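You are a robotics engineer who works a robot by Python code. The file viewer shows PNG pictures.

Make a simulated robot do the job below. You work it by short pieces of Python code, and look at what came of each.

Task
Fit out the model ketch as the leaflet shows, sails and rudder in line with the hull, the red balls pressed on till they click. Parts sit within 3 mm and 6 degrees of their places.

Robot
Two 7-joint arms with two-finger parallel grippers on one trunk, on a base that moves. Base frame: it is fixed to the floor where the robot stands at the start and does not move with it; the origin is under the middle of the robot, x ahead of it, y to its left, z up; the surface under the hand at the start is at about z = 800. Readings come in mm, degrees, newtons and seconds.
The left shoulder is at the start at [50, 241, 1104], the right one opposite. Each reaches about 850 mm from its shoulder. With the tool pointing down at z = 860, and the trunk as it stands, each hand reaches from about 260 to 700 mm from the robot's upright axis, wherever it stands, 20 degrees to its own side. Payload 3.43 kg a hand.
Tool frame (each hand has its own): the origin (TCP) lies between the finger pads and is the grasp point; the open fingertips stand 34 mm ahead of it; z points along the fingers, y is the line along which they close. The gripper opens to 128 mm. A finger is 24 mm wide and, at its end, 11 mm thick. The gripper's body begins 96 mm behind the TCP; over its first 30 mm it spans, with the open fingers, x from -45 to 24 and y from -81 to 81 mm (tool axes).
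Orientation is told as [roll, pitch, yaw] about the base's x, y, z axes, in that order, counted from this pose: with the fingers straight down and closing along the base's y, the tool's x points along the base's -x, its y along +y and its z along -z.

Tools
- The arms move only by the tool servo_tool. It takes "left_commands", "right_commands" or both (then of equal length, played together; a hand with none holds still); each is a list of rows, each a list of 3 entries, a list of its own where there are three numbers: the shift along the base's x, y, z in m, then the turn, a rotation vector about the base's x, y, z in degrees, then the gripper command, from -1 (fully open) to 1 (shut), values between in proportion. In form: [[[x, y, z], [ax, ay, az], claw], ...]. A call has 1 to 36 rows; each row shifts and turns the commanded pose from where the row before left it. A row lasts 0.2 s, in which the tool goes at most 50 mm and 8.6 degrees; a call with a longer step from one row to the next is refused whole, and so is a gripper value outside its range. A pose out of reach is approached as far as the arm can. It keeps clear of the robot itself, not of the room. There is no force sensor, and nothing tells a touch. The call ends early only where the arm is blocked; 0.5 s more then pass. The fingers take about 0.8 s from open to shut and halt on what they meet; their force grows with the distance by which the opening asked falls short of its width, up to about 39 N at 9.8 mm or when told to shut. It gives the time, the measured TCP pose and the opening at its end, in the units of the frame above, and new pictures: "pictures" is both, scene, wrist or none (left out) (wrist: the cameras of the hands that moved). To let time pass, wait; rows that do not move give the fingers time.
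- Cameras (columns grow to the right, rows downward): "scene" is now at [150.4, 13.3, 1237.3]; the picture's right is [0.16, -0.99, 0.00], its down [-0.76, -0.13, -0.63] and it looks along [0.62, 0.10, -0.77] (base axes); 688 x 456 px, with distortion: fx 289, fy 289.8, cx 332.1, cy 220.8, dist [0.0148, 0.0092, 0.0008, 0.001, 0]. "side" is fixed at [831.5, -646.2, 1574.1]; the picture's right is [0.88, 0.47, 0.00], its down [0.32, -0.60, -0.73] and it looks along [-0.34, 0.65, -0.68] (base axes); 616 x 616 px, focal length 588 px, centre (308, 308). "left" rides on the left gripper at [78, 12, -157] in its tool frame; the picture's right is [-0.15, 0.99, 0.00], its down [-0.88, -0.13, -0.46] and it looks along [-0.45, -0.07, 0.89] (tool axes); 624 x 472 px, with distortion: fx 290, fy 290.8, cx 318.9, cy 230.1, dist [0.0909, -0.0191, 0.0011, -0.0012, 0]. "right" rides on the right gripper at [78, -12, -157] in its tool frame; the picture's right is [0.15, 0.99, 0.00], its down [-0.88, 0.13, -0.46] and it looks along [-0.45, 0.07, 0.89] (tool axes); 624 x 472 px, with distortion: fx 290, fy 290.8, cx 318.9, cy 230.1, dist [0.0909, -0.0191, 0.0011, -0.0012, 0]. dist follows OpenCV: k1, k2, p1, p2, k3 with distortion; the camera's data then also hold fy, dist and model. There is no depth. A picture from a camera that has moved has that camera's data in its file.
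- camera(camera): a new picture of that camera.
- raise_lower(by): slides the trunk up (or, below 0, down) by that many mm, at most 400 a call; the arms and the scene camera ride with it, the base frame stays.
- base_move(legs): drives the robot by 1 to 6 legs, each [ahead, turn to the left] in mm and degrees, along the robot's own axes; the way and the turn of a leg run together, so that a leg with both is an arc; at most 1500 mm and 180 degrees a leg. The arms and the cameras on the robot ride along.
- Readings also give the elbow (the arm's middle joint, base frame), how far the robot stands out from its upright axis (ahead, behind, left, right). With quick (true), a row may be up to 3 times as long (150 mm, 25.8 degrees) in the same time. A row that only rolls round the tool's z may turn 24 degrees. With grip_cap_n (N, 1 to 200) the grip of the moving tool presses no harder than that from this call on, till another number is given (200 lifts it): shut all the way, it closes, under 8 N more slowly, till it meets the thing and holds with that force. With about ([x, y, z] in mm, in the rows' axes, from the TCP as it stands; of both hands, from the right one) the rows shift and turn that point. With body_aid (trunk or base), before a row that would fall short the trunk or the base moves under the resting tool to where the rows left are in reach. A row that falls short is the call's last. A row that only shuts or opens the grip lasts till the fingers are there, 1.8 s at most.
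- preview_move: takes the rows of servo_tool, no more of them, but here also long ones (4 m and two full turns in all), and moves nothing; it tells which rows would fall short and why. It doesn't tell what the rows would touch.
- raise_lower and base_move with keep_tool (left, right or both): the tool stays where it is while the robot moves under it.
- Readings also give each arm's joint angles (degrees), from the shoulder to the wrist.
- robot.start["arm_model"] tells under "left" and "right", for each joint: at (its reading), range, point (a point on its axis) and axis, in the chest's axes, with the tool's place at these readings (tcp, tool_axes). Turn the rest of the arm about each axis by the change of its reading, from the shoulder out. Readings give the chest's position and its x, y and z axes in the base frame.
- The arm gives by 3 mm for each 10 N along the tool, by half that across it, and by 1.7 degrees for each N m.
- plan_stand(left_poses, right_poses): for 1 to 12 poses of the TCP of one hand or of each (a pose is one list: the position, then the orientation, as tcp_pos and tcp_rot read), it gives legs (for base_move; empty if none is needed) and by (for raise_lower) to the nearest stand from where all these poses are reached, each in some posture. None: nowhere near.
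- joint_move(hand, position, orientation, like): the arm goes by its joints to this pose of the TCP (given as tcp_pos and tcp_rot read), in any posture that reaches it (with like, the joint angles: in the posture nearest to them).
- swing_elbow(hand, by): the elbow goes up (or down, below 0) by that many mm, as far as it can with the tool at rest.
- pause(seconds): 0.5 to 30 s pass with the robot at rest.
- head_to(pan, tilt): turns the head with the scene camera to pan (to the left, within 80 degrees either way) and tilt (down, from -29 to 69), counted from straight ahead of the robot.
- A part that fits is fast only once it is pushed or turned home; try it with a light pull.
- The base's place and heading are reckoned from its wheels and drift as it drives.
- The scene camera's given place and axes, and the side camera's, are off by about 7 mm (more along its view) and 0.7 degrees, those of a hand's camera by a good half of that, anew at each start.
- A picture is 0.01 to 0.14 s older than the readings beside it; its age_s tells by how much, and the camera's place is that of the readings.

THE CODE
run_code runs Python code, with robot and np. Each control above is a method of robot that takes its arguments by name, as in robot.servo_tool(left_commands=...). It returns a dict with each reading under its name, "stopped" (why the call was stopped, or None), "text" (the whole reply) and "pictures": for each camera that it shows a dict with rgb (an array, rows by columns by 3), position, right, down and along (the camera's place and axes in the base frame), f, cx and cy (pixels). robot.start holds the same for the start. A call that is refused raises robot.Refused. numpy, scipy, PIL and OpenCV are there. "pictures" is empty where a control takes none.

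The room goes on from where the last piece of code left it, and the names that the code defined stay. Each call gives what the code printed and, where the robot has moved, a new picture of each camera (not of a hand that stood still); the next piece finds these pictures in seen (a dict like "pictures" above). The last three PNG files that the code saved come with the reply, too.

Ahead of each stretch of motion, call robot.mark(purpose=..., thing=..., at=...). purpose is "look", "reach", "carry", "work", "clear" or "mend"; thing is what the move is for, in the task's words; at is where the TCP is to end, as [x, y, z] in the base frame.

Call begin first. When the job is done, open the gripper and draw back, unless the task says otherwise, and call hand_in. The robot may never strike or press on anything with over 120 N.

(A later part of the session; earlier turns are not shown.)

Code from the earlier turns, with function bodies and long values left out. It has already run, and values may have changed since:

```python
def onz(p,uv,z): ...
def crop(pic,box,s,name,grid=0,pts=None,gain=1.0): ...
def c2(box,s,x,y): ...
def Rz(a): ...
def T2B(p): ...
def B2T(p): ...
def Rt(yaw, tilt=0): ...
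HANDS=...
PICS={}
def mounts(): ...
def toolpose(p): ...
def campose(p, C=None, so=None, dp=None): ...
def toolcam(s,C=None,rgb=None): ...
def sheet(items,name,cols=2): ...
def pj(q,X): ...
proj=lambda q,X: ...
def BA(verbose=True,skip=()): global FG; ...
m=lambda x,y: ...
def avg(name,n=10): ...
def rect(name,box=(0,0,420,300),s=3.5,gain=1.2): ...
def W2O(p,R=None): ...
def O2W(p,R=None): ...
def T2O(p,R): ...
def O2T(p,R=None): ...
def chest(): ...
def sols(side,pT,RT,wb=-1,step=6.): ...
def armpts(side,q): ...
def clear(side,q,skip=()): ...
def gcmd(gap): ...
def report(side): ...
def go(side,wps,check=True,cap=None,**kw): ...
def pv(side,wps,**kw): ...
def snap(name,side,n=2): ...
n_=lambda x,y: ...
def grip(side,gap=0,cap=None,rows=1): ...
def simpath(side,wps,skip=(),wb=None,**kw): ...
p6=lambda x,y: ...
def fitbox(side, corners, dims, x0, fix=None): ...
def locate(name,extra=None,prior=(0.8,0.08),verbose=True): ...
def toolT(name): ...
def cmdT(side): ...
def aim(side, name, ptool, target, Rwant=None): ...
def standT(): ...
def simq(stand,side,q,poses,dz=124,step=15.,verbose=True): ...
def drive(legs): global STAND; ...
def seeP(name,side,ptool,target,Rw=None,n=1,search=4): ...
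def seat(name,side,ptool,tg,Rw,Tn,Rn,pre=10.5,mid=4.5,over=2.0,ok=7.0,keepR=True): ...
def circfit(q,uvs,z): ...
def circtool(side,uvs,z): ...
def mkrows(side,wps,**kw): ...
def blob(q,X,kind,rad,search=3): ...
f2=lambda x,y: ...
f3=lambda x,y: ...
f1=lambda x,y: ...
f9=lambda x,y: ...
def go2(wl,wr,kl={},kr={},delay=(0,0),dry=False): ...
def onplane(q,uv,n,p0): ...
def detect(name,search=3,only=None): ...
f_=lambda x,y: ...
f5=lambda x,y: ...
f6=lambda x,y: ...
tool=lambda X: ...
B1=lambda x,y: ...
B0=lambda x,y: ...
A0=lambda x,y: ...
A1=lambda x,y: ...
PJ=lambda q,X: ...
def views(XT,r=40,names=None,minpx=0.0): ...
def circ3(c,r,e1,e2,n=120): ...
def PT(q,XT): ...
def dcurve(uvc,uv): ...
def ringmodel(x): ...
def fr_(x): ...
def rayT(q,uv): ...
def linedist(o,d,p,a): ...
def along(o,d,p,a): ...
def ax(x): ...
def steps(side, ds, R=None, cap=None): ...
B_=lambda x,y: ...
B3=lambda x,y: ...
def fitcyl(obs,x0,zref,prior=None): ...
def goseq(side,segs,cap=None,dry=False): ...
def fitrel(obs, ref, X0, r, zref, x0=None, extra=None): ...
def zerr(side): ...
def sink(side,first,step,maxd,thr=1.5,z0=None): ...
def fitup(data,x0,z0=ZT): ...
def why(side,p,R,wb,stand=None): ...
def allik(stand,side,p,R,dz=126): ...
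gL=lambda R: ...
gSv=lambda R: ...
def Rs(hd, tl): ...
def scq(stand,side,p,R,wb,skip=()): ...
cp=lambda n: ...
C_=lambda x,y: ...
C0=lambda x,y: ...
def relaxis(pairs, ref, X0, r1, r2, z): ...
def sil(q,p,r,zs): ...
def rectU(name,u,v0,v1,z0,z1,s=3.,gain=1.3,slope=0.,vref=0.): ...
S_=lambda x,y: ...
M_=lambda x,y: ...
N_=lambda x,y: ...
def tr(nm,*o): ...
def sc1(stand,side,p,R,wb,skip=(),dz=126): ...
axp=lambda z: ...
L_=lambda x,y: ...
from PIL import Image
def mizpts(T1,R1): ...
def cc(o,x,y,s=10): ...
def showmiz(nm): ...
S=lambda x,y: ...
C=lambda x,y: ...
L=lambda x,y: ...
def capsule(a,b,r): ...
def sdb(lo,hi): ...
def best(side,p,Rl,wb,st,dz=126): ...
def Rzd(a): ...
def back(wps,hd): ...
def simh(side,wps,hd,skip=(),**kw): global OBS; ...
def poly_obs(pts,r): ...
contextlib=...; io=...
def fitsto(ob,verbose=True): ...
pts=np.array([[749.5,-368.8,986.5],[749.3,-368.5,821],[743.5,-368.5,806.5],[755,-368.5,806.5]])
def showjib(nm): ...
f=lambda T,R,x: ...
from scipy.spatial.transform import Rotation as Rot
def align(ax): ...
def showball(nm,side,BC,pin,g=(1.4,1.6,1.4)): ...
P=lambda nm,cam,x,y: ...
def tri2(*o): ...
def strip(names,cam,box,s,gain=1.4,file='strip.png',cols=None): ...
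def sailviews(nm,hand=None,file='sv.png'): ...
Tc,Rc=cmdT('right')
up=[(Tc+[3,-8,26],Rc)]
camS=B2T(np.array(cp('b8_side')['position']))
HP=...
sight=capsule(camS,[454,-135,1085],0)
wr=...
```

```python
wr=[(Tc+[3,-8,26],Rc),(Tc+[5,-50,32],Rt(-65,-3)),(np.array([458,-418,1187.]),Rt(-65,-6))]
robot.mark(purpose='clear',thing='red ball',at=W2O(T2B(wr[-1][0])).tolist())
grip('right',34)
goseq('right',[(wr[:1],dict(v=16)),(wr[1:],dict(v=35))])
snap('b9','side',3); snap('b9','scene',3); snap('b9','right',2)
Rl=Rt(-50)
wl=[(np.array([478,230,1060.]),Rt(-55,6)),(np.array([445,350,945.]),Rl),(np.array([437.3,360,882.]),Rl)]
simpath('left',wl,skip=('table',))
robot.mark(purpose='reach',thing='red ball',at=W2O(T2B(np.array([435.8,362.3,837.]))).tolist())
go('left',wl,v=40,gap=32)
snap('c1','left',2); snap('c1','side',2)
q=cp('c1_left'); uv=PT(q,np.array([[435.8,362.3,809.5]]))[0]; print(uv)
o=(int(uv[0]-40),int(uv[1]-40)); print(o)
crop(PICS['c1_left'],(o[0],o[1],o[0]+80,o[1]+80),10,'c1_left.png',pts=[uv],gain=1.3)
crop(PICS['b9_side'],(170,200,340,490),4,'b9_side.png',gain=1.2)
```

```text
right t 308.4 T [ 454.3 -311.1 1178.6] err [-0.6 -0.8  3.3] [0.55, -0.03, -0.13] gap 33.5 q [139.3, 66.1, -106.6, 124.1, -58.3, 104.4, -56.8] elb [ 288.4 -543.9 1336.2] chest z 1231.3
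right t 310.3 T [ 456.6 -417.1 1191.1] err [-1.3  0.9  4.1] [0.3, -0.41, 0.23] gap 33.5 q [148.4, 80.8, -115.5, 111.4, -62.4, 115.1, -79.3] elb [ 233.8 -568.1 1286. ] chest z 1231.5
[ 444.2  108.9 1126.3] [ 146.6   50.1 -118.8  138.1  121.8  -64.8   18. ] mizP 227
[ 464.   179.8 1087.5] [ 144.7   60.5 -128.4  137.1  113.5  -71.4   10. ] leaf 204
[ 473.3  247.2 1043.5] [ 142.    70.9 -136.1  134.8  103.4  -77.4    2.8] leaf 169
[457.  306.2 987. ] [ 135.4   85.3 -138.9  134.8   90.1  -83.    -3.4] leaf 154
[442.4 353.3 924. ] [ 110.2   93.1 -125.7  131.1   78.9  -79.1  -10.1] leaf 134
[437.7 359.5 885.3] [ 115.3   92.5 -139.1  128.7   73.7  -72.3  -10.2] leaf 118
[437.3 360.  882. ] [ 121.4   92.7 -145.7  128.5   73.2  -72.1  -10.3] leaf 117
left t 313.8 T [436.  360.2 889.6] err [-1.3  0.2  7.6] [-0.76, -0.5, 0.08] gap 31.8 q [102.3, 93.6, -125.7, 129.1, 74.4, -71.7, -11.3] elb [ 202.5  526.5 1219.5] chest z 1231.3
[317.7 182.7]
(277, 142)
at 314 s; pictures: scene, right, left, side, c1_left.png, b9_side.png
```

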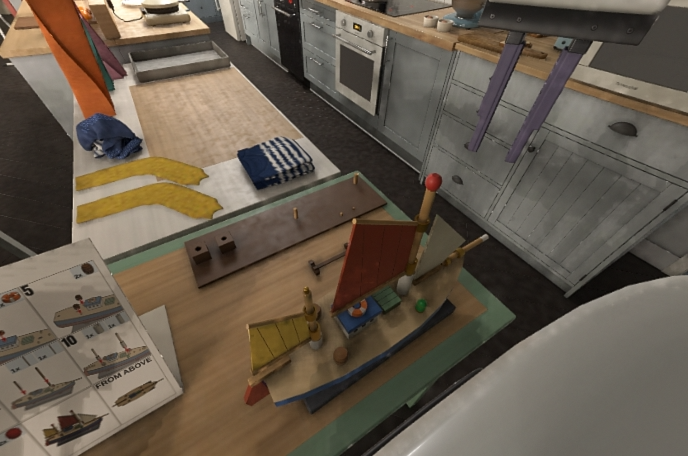

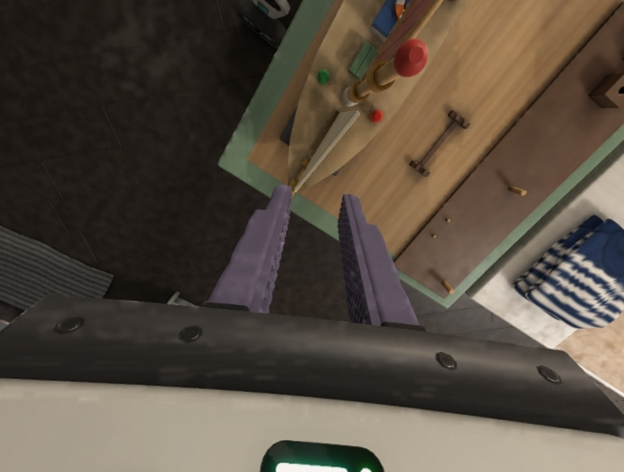

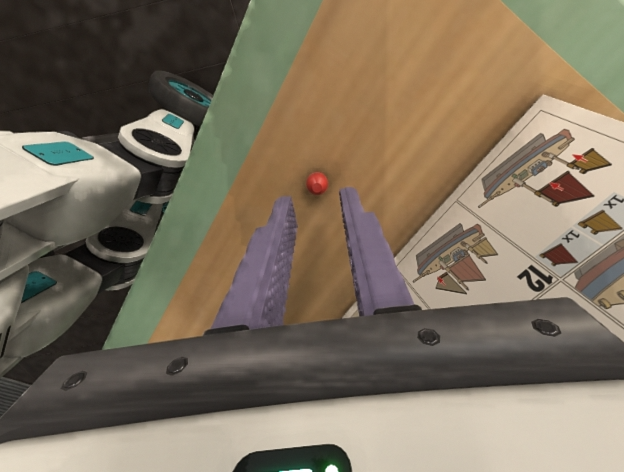

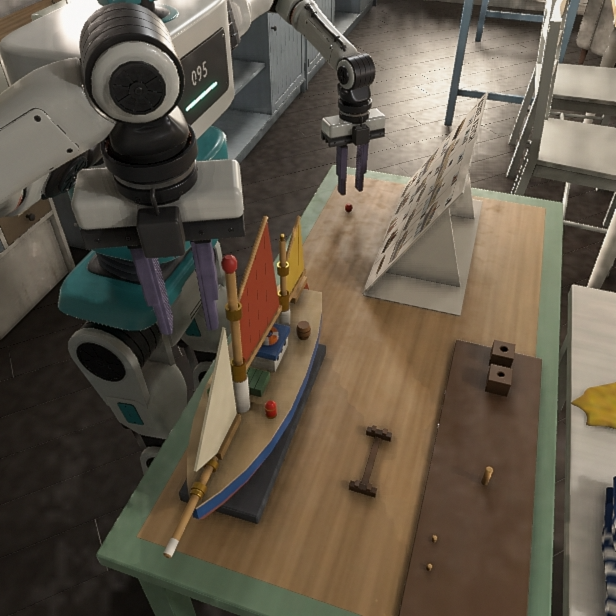

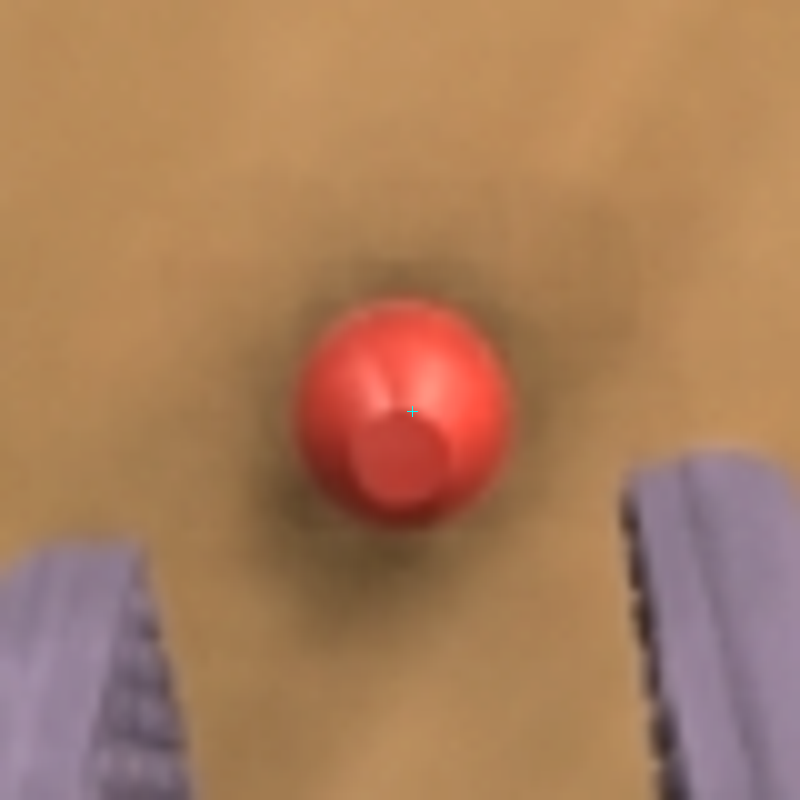

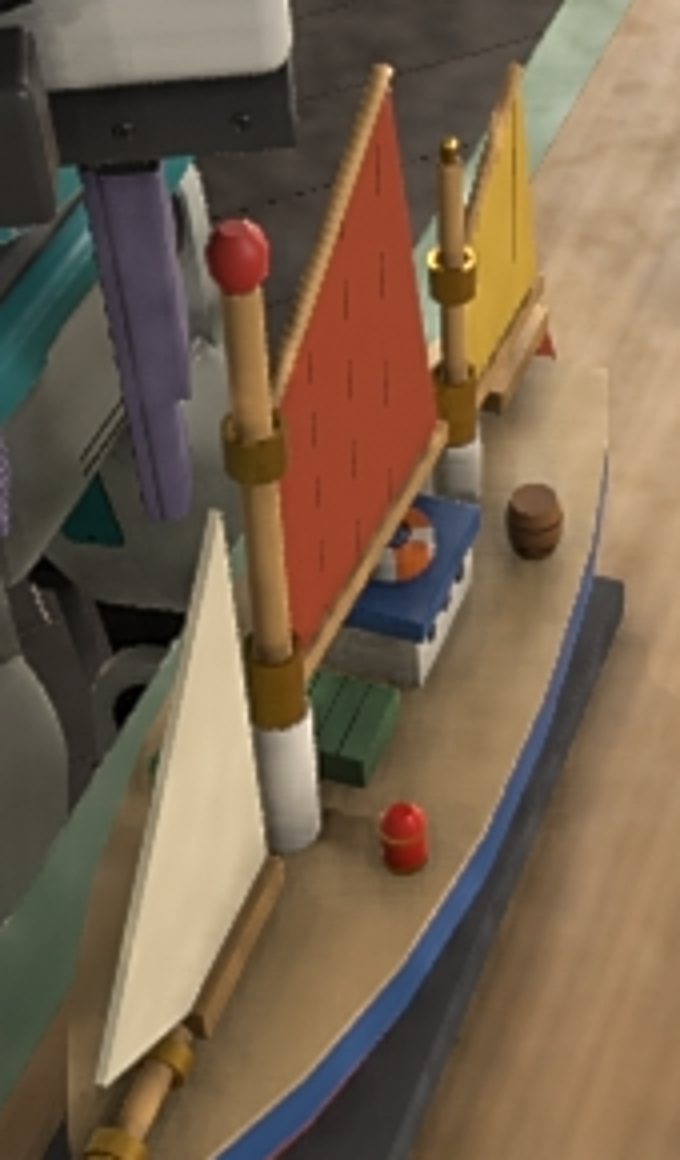

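```python
q=cp('c1_left')
bc=B2T(onz(q,c2(o,10,404,414),809.8)); bt=B2T(onz(q,c2(o,10,400,458),820.0)); print(bc,bt)
T,R=toolT('c1_left'); Tc,Rc=cmdT('left'); e=T-Tc; print(T,e,np.round(R,3).tolist(), 'tip axis point',T+R@[0,0,27])
eR=Rot.from_matrix(R@Rc.T).as_rotvec(); print(np.degrees(eR))
Rg=Rot.from_rotvec(-eR*np.array([1,1,0])).as_matrix()@Rc
tgt=np.array([bc[0]-e[0],bc[1]-e[1]-0.5,833.5])
go('left',[(tgt,Rg)],v=16,gap=28)
snap('c2','left',2); snap('c2','side',2)
T,R=toolT('c2_left'); print(T,np.round(R,3).tolist())
q=cp('c2_left'); uv=PT(q,np.array([bc,T+R@[0,0,T[2]-809.8]])); print(uv)
o=(int(uv[0][0]-40),int(uv[0][1]-40)); print(o)
crop(PICS['c2_left'],(o[0],o[1],o[0]+80,o[1]+80),10,'c2_left.png',pts=uv,gain=1.3)
crop(PICS['c2_side'],(325,180,375,230),14,'c2_side.png',gain=1.5)
```

```text
[435.3 361.9 809.8] [435.1 361.6 820. ]
[436.5 360.5 889. ] [-0.8  0.5  7. ] [[-0.643, 0.766, 0.009], [0.765, 0.643, -0.014], [-0.016, -0.002, -1.0]] tip axis point [436.7 360.1 862.1]
[-0.8 -0.5  0. ]
left t 315.0 T [434.5 361.3 841. ] err [-1.5  0.4  7.5] [-0.49, -0.39, 0.08] gap 28.0 q [95.7, 87.5, -129.8, 124.8, 69.0, -62.8, -7.0] elb [ 231.6  522.  1224.8] chest z 1231.3
[435.1 361.4 840.7] [[-0.642, 0.766, -0.003], [0.766, 0.642, 0.005], [0.005, 0.001, -1.0]]
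[[317.7 209.1]
 [317.2 209.3]]
(277, 169)
at 315 s; pictures: scene, left, side, c2_left.png, c2_side.png
```

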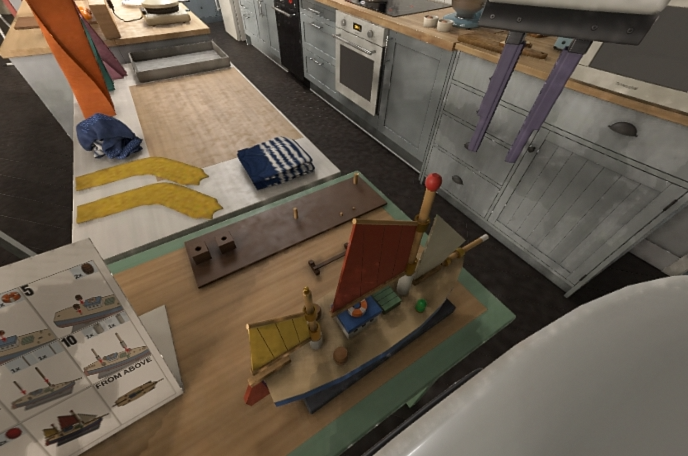

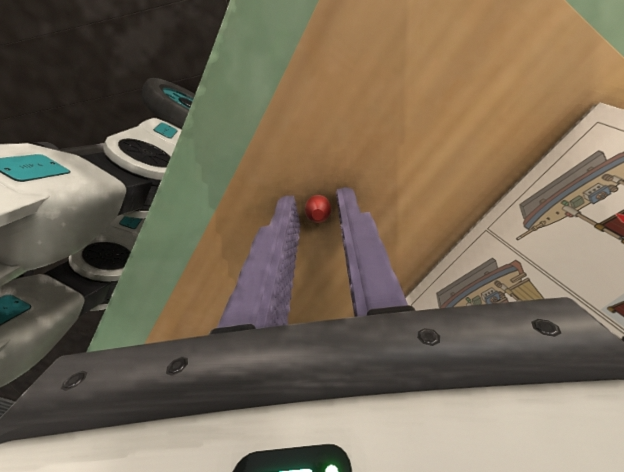

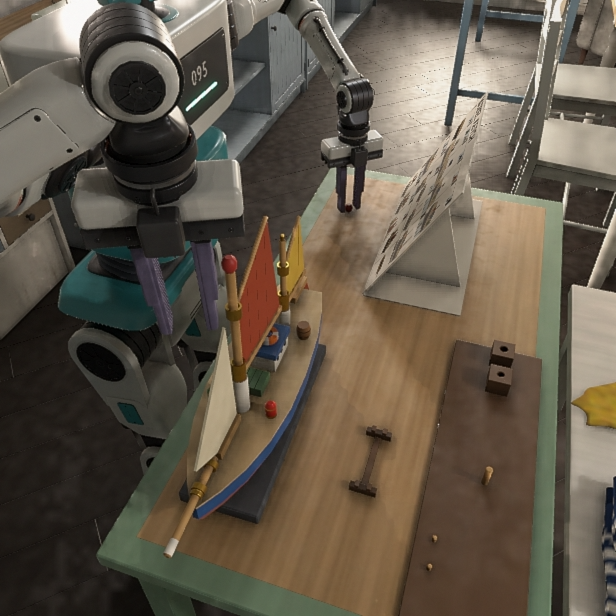

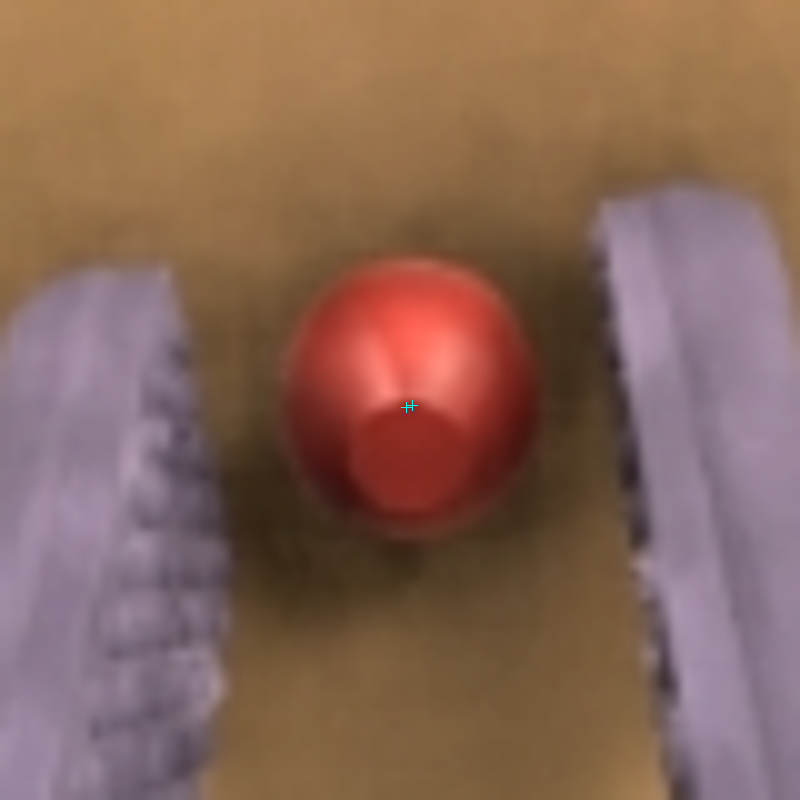

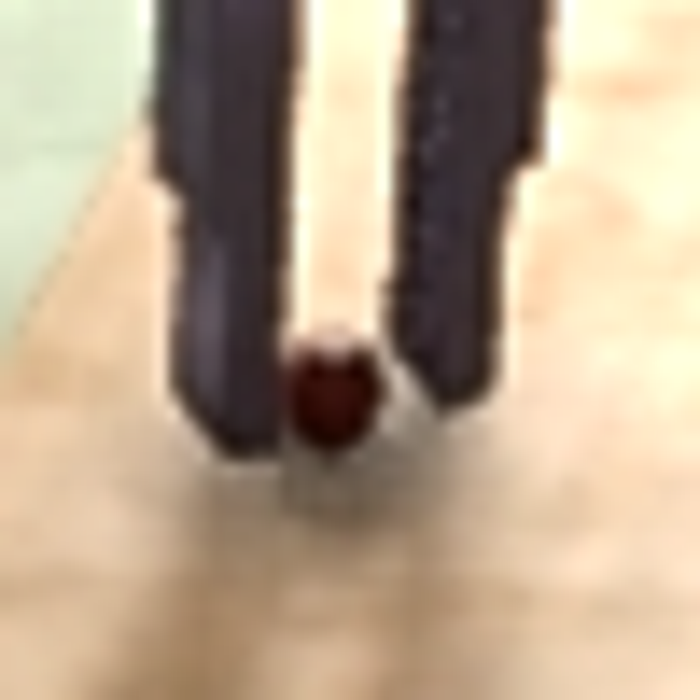

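```python
steps('left',[np.array([0.1,0.1,-2.2]),np.array([0,0,-2.])])
grip('left',0,cap=39)
snap('c3','left',3); snap('c3','side',2); snap('c3','scene',4)
Tb,Rb_=toolT('c3_left'); print(Tb,np.round(Rb_,4).tolist())
crop(PICS['c3_left'],(277,169,357,249),10,'c3_left.png',gain=1.5)
crop(PICS['c3_side'],(267,222,299,262),20,'a.png',gain=1.4)
crop(PICS['c3_scene'],(291,275,323,315),20,'b.png',gain=1.7)
sheet([Image.open('a.png').copy(),Image.open('b.png').copy()],'ab.png',2)
```

```text
left t 315.6 T [435.5 361.9 835.5] err [-0.6  1.   6.2] [-0.49, -0.39, 0.08] gap 28.0 q [95.1, 87.0, -130.2, 124.1, 68.7, -61.8, -6.9] elb [ 236.5  523.7 1221.3] chest z 1231.3
left t 316.4 T [435.5 361.9 835.5] err [-0.6  1.   6.2] [-0.49, -0.39, 0.08] gap 16.5 q [95.1, 87.0, -130.2, 124.1, 68.7, -61.8, -6.9] elb [ 236.5  523.7 1221.3] chest z 1231.3
[436.4 361.3 835.5] [[-0.643, 0.7659, -0.0031], [0.7659, 0.643, 0.0055], [0.0062, 0.0011, -1.0]]
at 316 s; pictures: scene, left, side, a.png, b.png, ab.png
```

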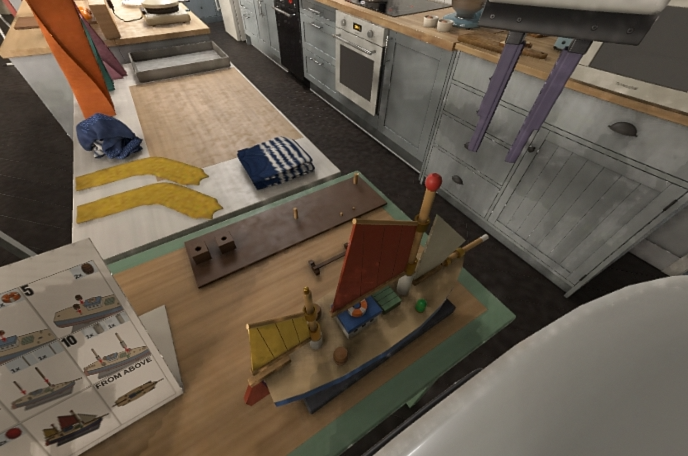

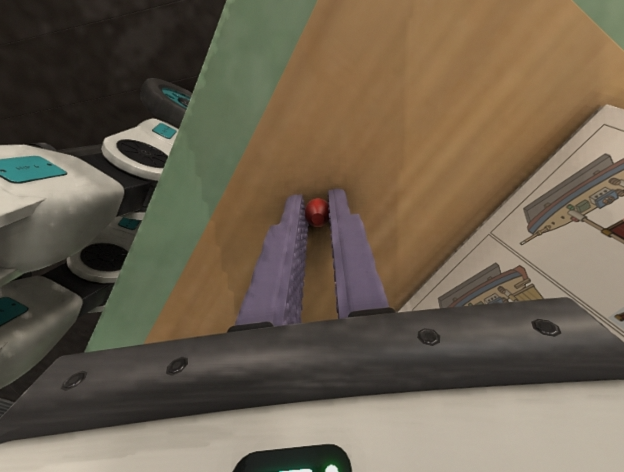

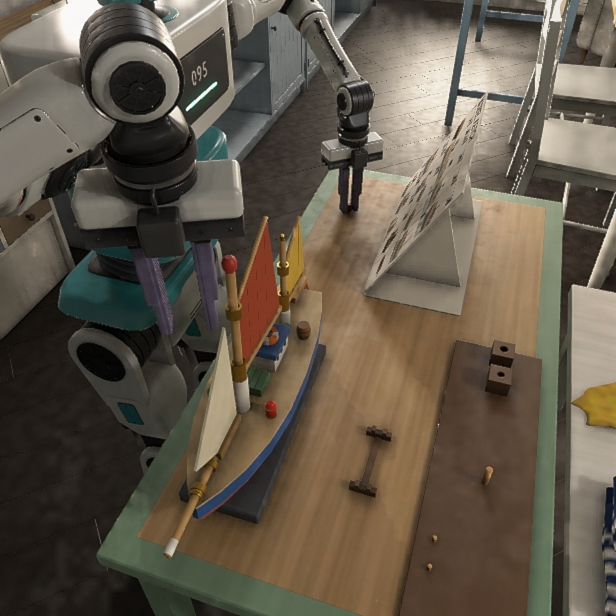

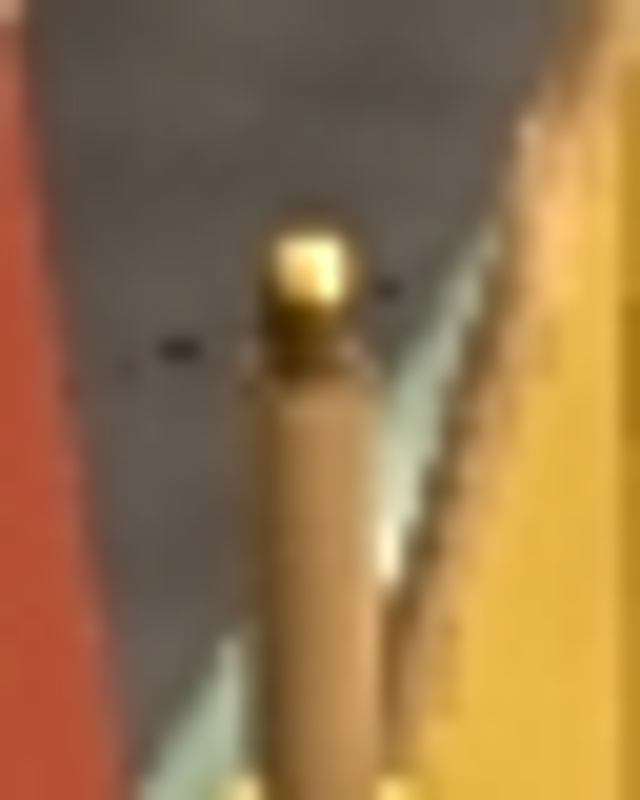

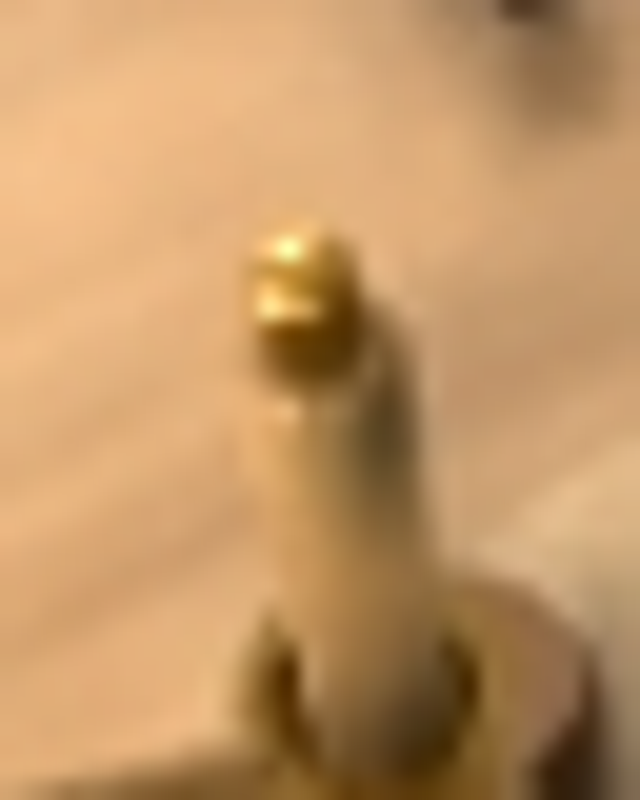

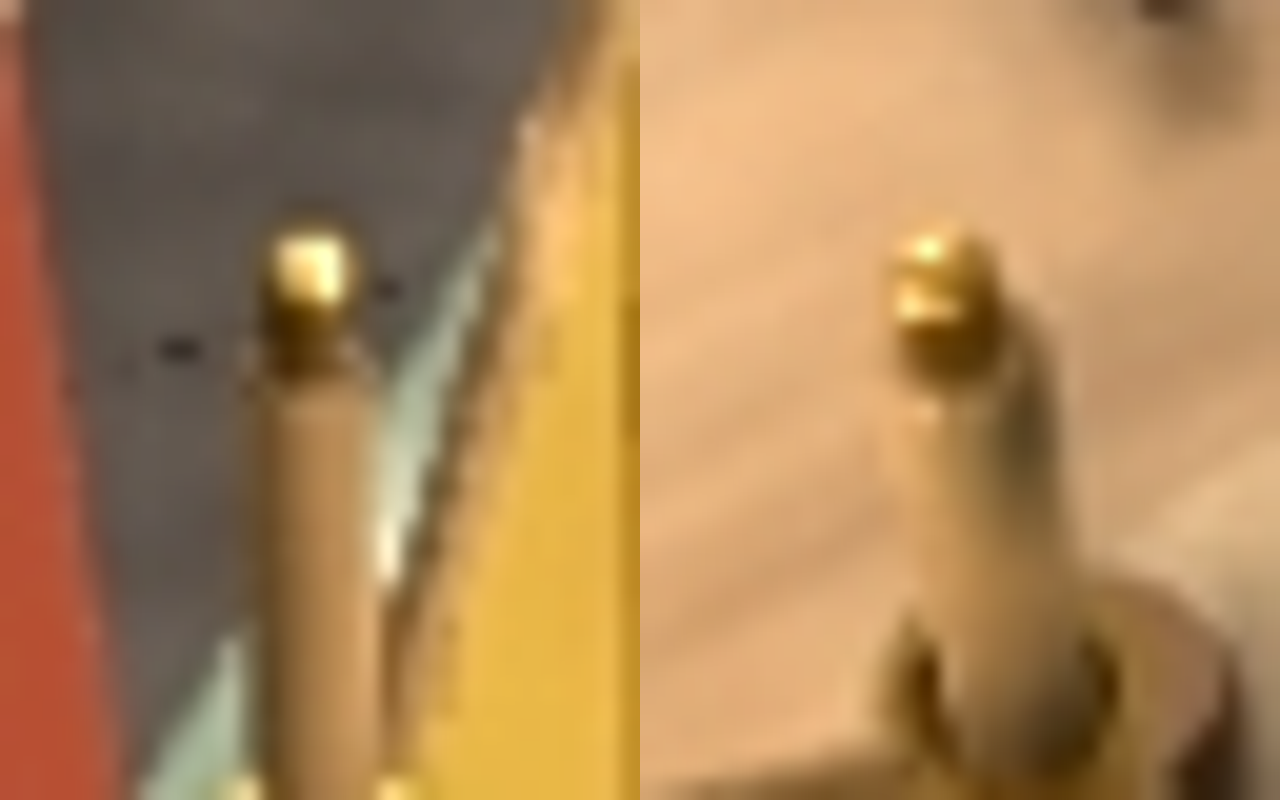

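```python
pz,e=tri2(('c3_side',c2((267,222),20,308,245)),('c3_scene',c2((291,275),20,300,262))); print(pz,e)
from scipy import ndimage as ndi
def redblob(name,near,r=22):
    a=np.asarray(PICS[name]['rgb']).astype(float); x0,y0=int(near[0]-r),int(near[1]-r)
    s=a[y0:y0+2*r,x0:x0+2*r]; m=(s[...,0]>1.9*s[...,1])&(s[...,0]>1.9*s[...,2])
    m=ndi.binary_fill_holes(ndi.binary_closing(m,iterations=2)); ys,xs=np.nonzero(m)
    return np.array([x0+(xs.min()+xs.max())/2,y0+(ys.min()+ys.max())/2]),(xs.max()-xs.min()+1,ys.max()-ys.min()+1)
uv,sz=redblob('c3_left',(318,212)); print(uv,sz)
crop(PICS['c3_left'],(297,192,337,232),18,'a.png',pts=[uv],gain=1.5)
q=cp('c3_left'); bc=B2T(onz(q,uv,810.2)); BZ=Rb_.T@(bc-Tb); print(BZ)
leanZ=pz-np.array([454.0,-139.55,904.9]); leanZ/=np.linalg.norm(leanZ); print(np.degrees(leanZ[:2]))
Tc,Rc=cmdT('left')
RpZ=align(leanZ)@Rc
hoverZ=pz+leanZ*22-align(leanZ)@Rb_@BZ; print(hoverZ)
lift=[(Tc+[2,-3,45],Rc)]
carry=[(np.array([462,300,985.]),Rc),(np.array([485,170,1115.]),Rc),(np.array([470,-20,1160.]),RpZ),(np.array([456,-110,1142.]),RpZ),(hoverZ-[-1.5,1.5,4],RpZ)]
simpath('left',lift+carry,skip=('table',))
goseq('left',[(lift,dict(v=25)),(carry,dict(v=40))],dry=True)
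```

```text
[ 454.5 -135.  1077.3] [0.4 0.4]
[316.5 212.5] (np.int64(24), np.int64(30))
[ 0.1 -0.4 25.3]
[0.2 1.5]
[ 455.1 -133.8 1124.6]
[437.1 359.6 849.8] [  86.3   87.8 -118.1  125.6   69.8  -65.6   -7. ] leaf 100
[449.  331.7 924.4] [ 119.    86.7 -135.8  131.8   79.6  -77.4   -3.7] leaf 127
[463.5 290.8 993.6] [ 124.2   78.1 -127.1  133.7   92.3  -83.8    3.8] leaf 149
[ 473.8  233.5 1051.5] [ 128.7   64.5 -120.5  132.2  105.3  -84.3   13. ] leaf 169
[ 483.4  175.  1107.8] [ 132.5   50.9 -114.   126.2  117.1  -84.8   18.7] leaf 198
[ 479.3   98.3 1132. ] [ 131.2   36.8 -107.1  120.7  123.1  -82.5   27.1] mizP 198
[ 473.    18.5 1150.9] [ 131.4   22.3 -102.8  112.1  127.8  -80.6   32.7] mizP 187
[ 463.6  -61.2 1151.8] [ 130.6    8.  -100.4  102.1  129.8  -78.8   37. ] mainP 134
[ 456.4 -123.2 1130.4] [ 128.9   -3.7 -100.9   93.5  129.8  -76.2   39.1] mainP 87
[ 456.6 -135.3 1120.6] [ 127.8   -6.1 -101.3   91.8  129.   -75.6   39.5] mainP 75
[ 456.6 -135.3 1120.6] [ 127.8   -6.1 -101.3   91.8  129.   -75.6   39.5] mainP 75
22 NOT MOVED every row is in reach
at 316 s; pictures: scene, side, a.png
```

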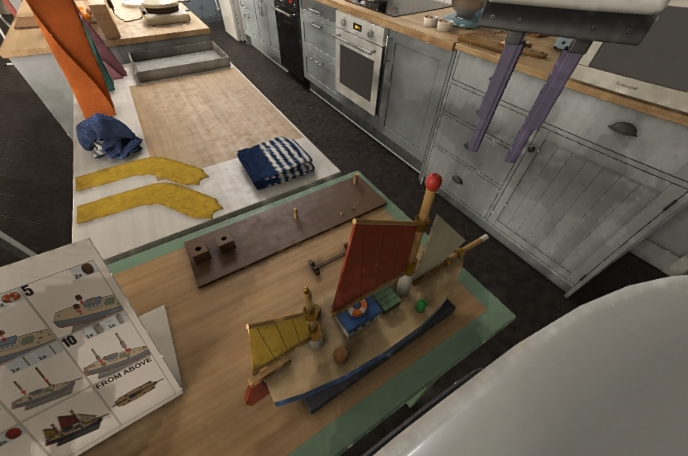

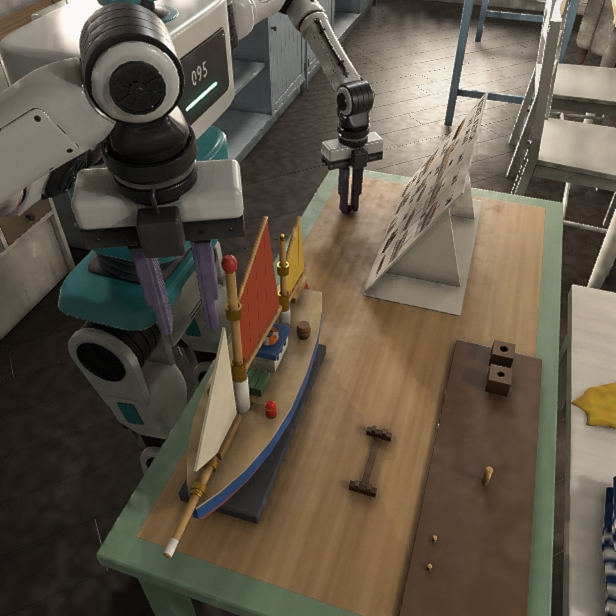

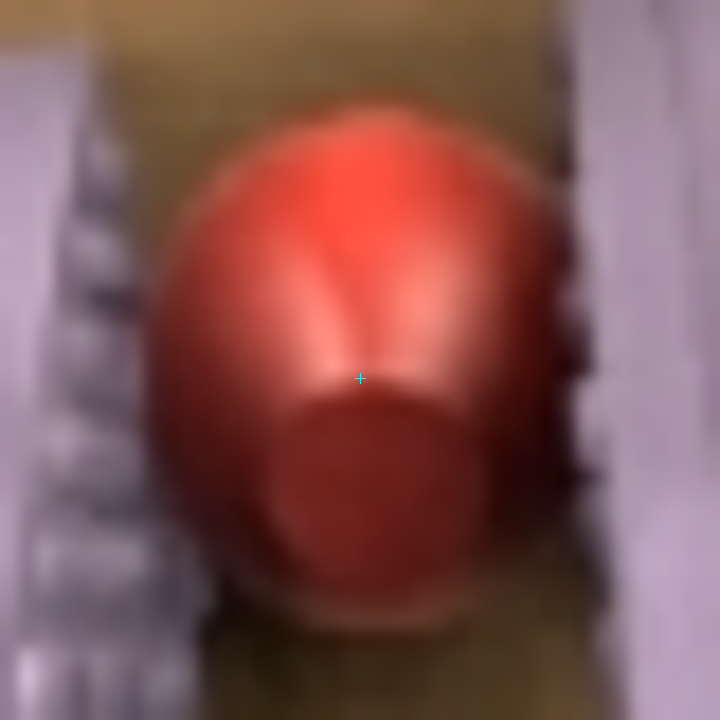

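```python
bc=B2T(onz(cp('c3_left'),c2((297,192),18,373,370),810.2)); BZ=Rb_.T@(bc-Tb); print(BZ)
robot.mark(purpose='carry',thing='red ball',at=W2O(T2B(hoverZ-leanZ*20)).tolist())
goseq('left',[(lift,dict(v=25)),(carry,dict(v=40))])
snap('c4','left',3); snap('c4','scene',4); snap('c4','side',4)
oo=showball('c4','left',BZ,pz)
```

```text
[ 0.4  0.1 25.3]
left t 321.2 T [ 454.1 -134.9 1126.9] err [-2.5  0.4  6.3] [-0.65, -0.12, 0.08] gap 16.5 q [118.2, -4.4, -91.5, 92.2, 118.4, -84.2, 45.8] elb [ 468.5  170.7 1378.8] chest z 1231.3
ball centre [ 454.  -136.  1101.8] axis [0. 0. 1.]
side (259, 204) 16 [[352.0, 262.0], [370.0, 485.0]]
scene (283, 259) 16 [[355.0, 272.0], [364.0, 461.0]]
left (283, 169) 10.057142857142857 [[349.0, 438.0], [370.0, 292.0]]
at 321 s; pictures: scene, left, side, c4_side.png, c4_scene.png, c4_left.png
```

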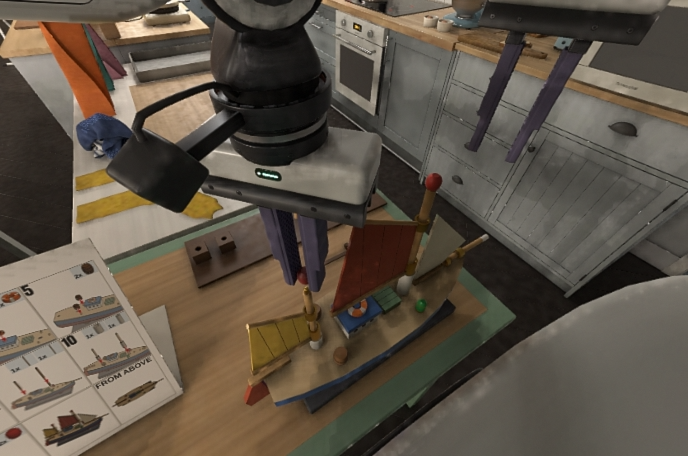

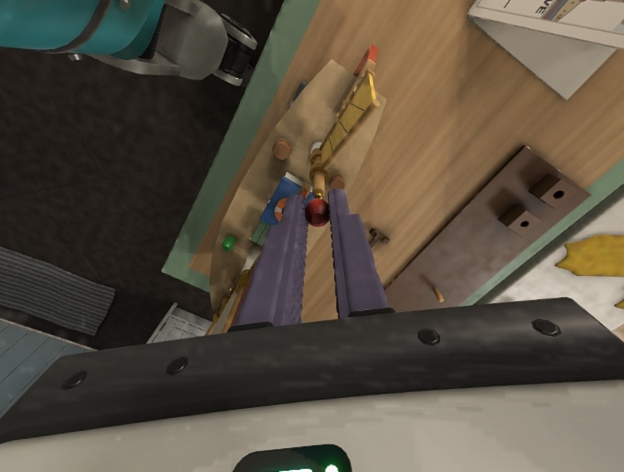

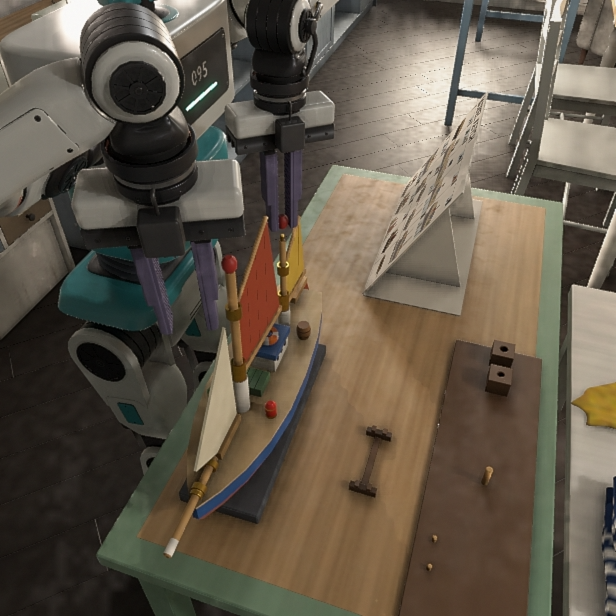

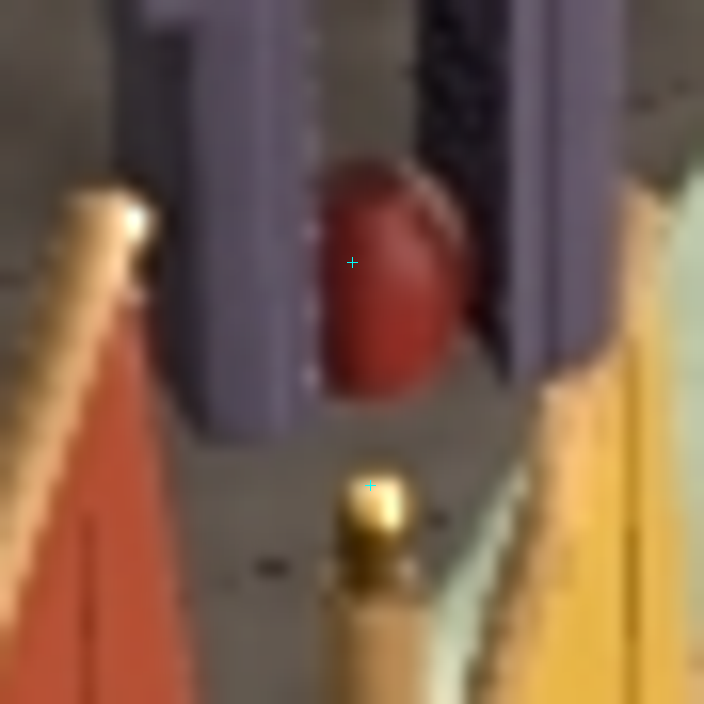

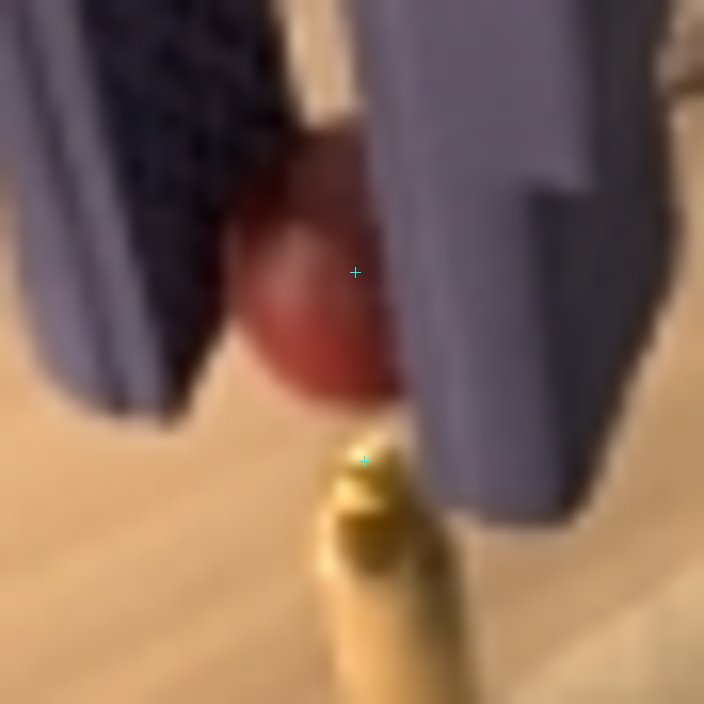

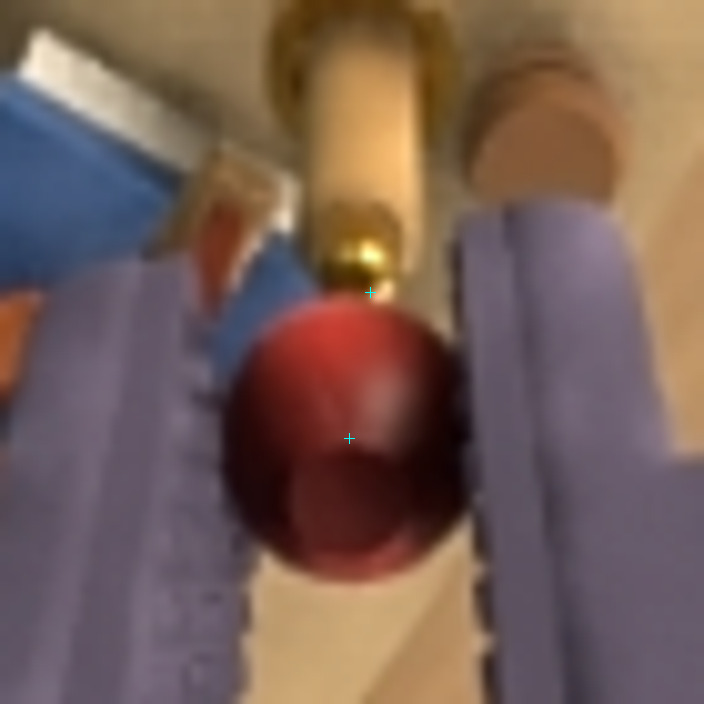

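```python
b_,e1=tri2(P('c4','side',372,281),P('c4','scene',358,263)); p_,e2=tri2(P('c4','side',374,483),P('c4','scene',368,462))
d=b_-p_; off2=d-leanZ*(d[2]/leanZ[2]); print(b_,e1,p_,e2,'off',np.round(off2,2),d[2])
b3,e1=tri2(P('c4','side',372,281),P('c4','scene',358,263),P('c4','left',350,438)); p3,e2=tri2(P('c4','side',374,483),P('c4','scene',368,462),P('c4','left',360,283))
d=b3-p3; off3=d-leanZ*(d[2]/leanZ[2]); print(b3,e1,p3,e2,'off',np.round(off3,2),d[2])
q=cp('c4_left'); T,R=toolT('c4_left'); c=T+R@BZ
ph=B2T(onz(q,P('c4','left',360,283)[1],c[2]-d[2])); dh=c-ph; offh=dh-leanZ*(dh[2]/leanZ[2]); print('hand only',np.round(offh,2))
off=(off2+off3+offh)/3; print(off)
dn=d[2]-10-3
steps('left',[-leanZ*dn*0.55-off*0.45,-leanZ*dn*0.45-off*0.4])
snap('c5','left',3); snap('c5','scene',4); snap('c5','side',4)
oo=showball('c5','left',BZ,pz)
```

```text
[ 455.7 -136.7 1100.5] [0.3 0.3] [ 454.5 -135.1 1077.5] [0.3 0.3] off [ 1.1 -2.2  0. ] 23.002318977888308
[ 455.2 -136.6 1100.5] [0.7 0.3 0.8] [ 454.1 -134.9 1077.4] [0.6 0.4 0.7] off [ 1.  -2.3  0. ] 23.06446558065727
hand only [ 0.7 -2.4  0. ]
[ 0.9 -2.3  0. ]
left t 321.9 T [ 455.  -133.9 1117.7] err [-0.7 -0.4  7.1] [-0.66, -0.26, 0.08] gap 16.5 q [117.4, -4.1, -92.2, 93.4, 117.4, -83.2, 46.2] elb [ 472.7  170.1 1373.6] chest z 1231.3
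ball centre [ 454.8 -134.4 1092.1] axis [0. 0. 1.]
side (259, 207) 16 [[371.0, 298.0], [370.0, 437.0]]
scene (282, 261) 16 [[355.0, 320.0], [379.0, 431.0]]
left (282, 172) 10.057142857142857 [[359.0, 407.0], [355.0, 325.0]]
at 322 s; pictures: scene, left, side, c5_side.png, c5_scene.png, c5_left.png
```

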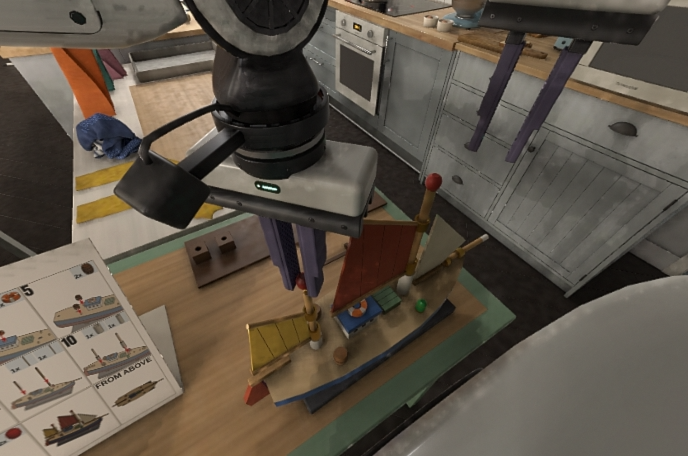

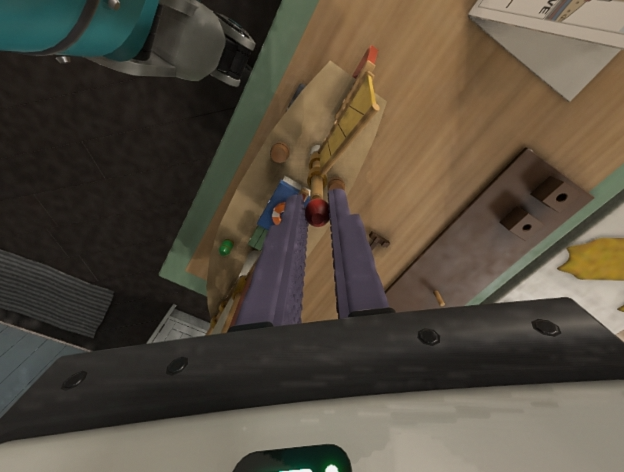

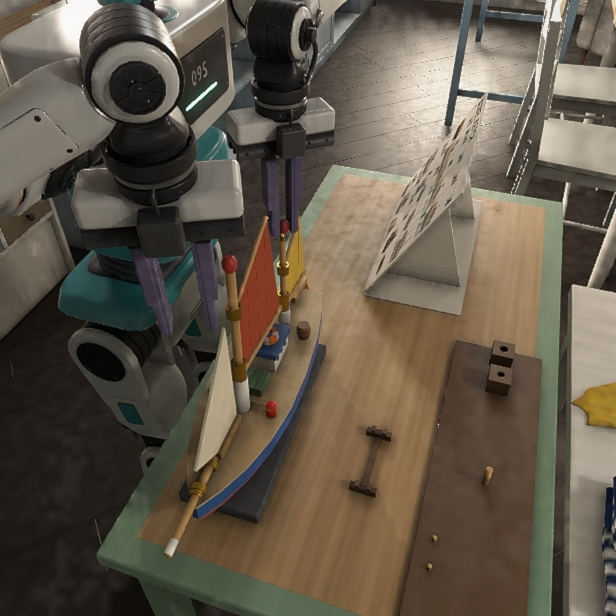

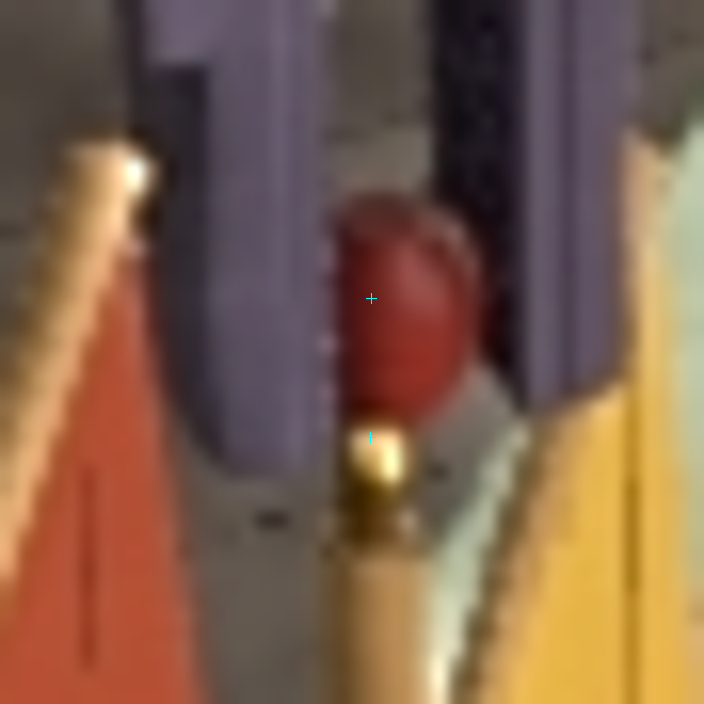

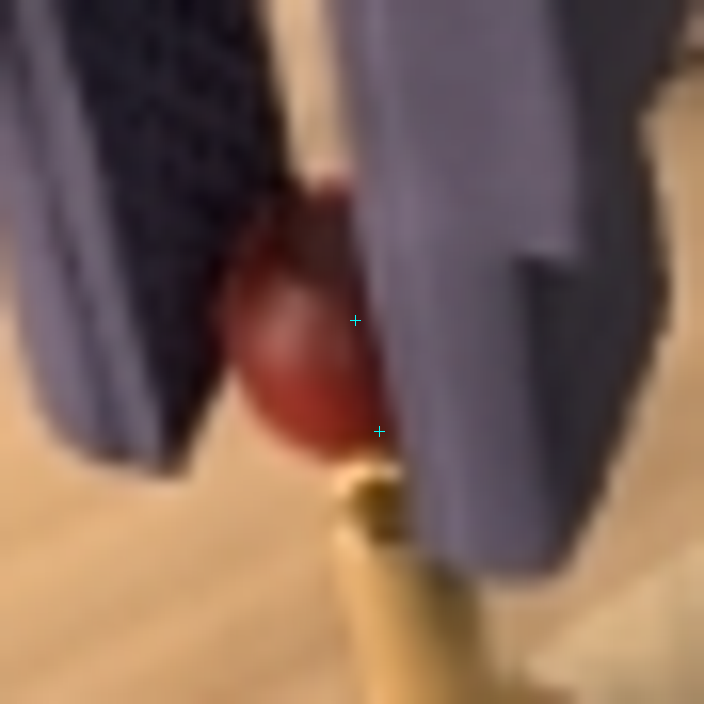

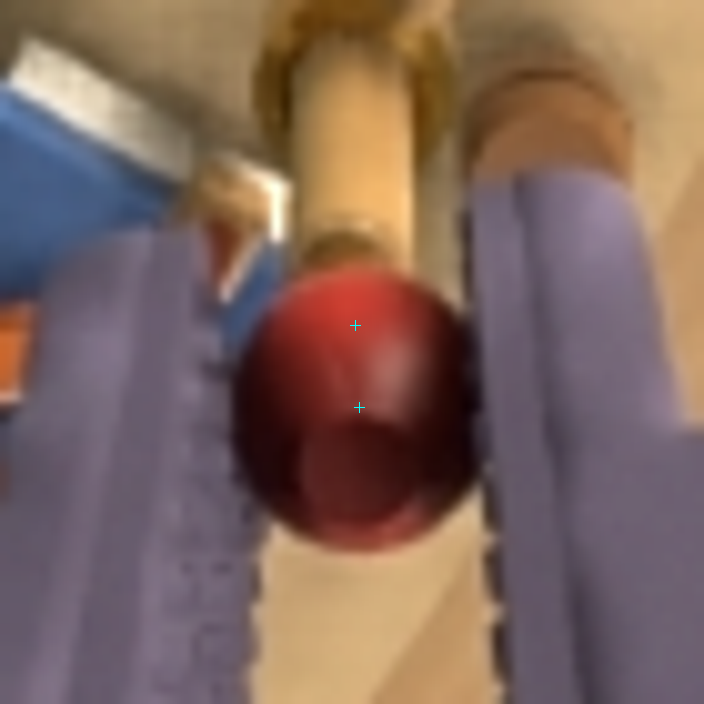

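```python
b_,e1=tri2(P('c5','side',388,313),P('c5','scene',350,320))
d=b_-p_; off2=d-leanZ*(d[2]/leanZ[2]); print(b_,e1,'off',np.round(off2,2),d[2])
q=cp('c5_left'); T,R=toolT('c5_left'); c=T+R@BZ
ph=B2T(onz(q,P('c5','left',346,278)[1],c[2]-d[2]-10)); dh=c-ph; offh=dh-leanZ*(dh[2]/leanZ[2]); print('hand only',np.round(offh,2))
off=(off2+offh)/2; print(off)
steps('left',[-leanZ*1.0-off*0.5,-leanZ*1.0-off*0.3])
snap('c6','left',3); snap('c6','scene',4); snap('c6','side',4)
oo=showball('c6','left',BZ,pz)
```

```text
[ 456.1 -134.4 1090.7] [0.2 0.2] off [1.6 0.3 0. ] 13.123199453646976
hand only [1.1 0.2 0. ]
[1.3 0.3 0. ]
left t 322.5 T [ 453.  -134.8 1115.2] err [-1.7 -0.9  6.6] [-0.66, -0.26, 0.08] gap 16.5 q [117.3, -4.3, -92.3, 93.6, 117.3, -83.0, 46.6] elb [ 472.2  170.2 1370.7] chest z 1231.2
ball centre [ 452.6 -134.9 1090.1] axis [0. 0. 1.]
side (258, 208) 16 [[362.0, 300.0], [386.0, 421.0]]
scene (283, 263) 16 [[362.0, 323.0], [363.0, 398.0]]
left (283, 173) 10.057142857142857 [[349.0, 397.0], [375.0, 336.0]]
at 323 s; pictures: scene, side, c6_side.png, c6_scene.png, c6_left.png
```

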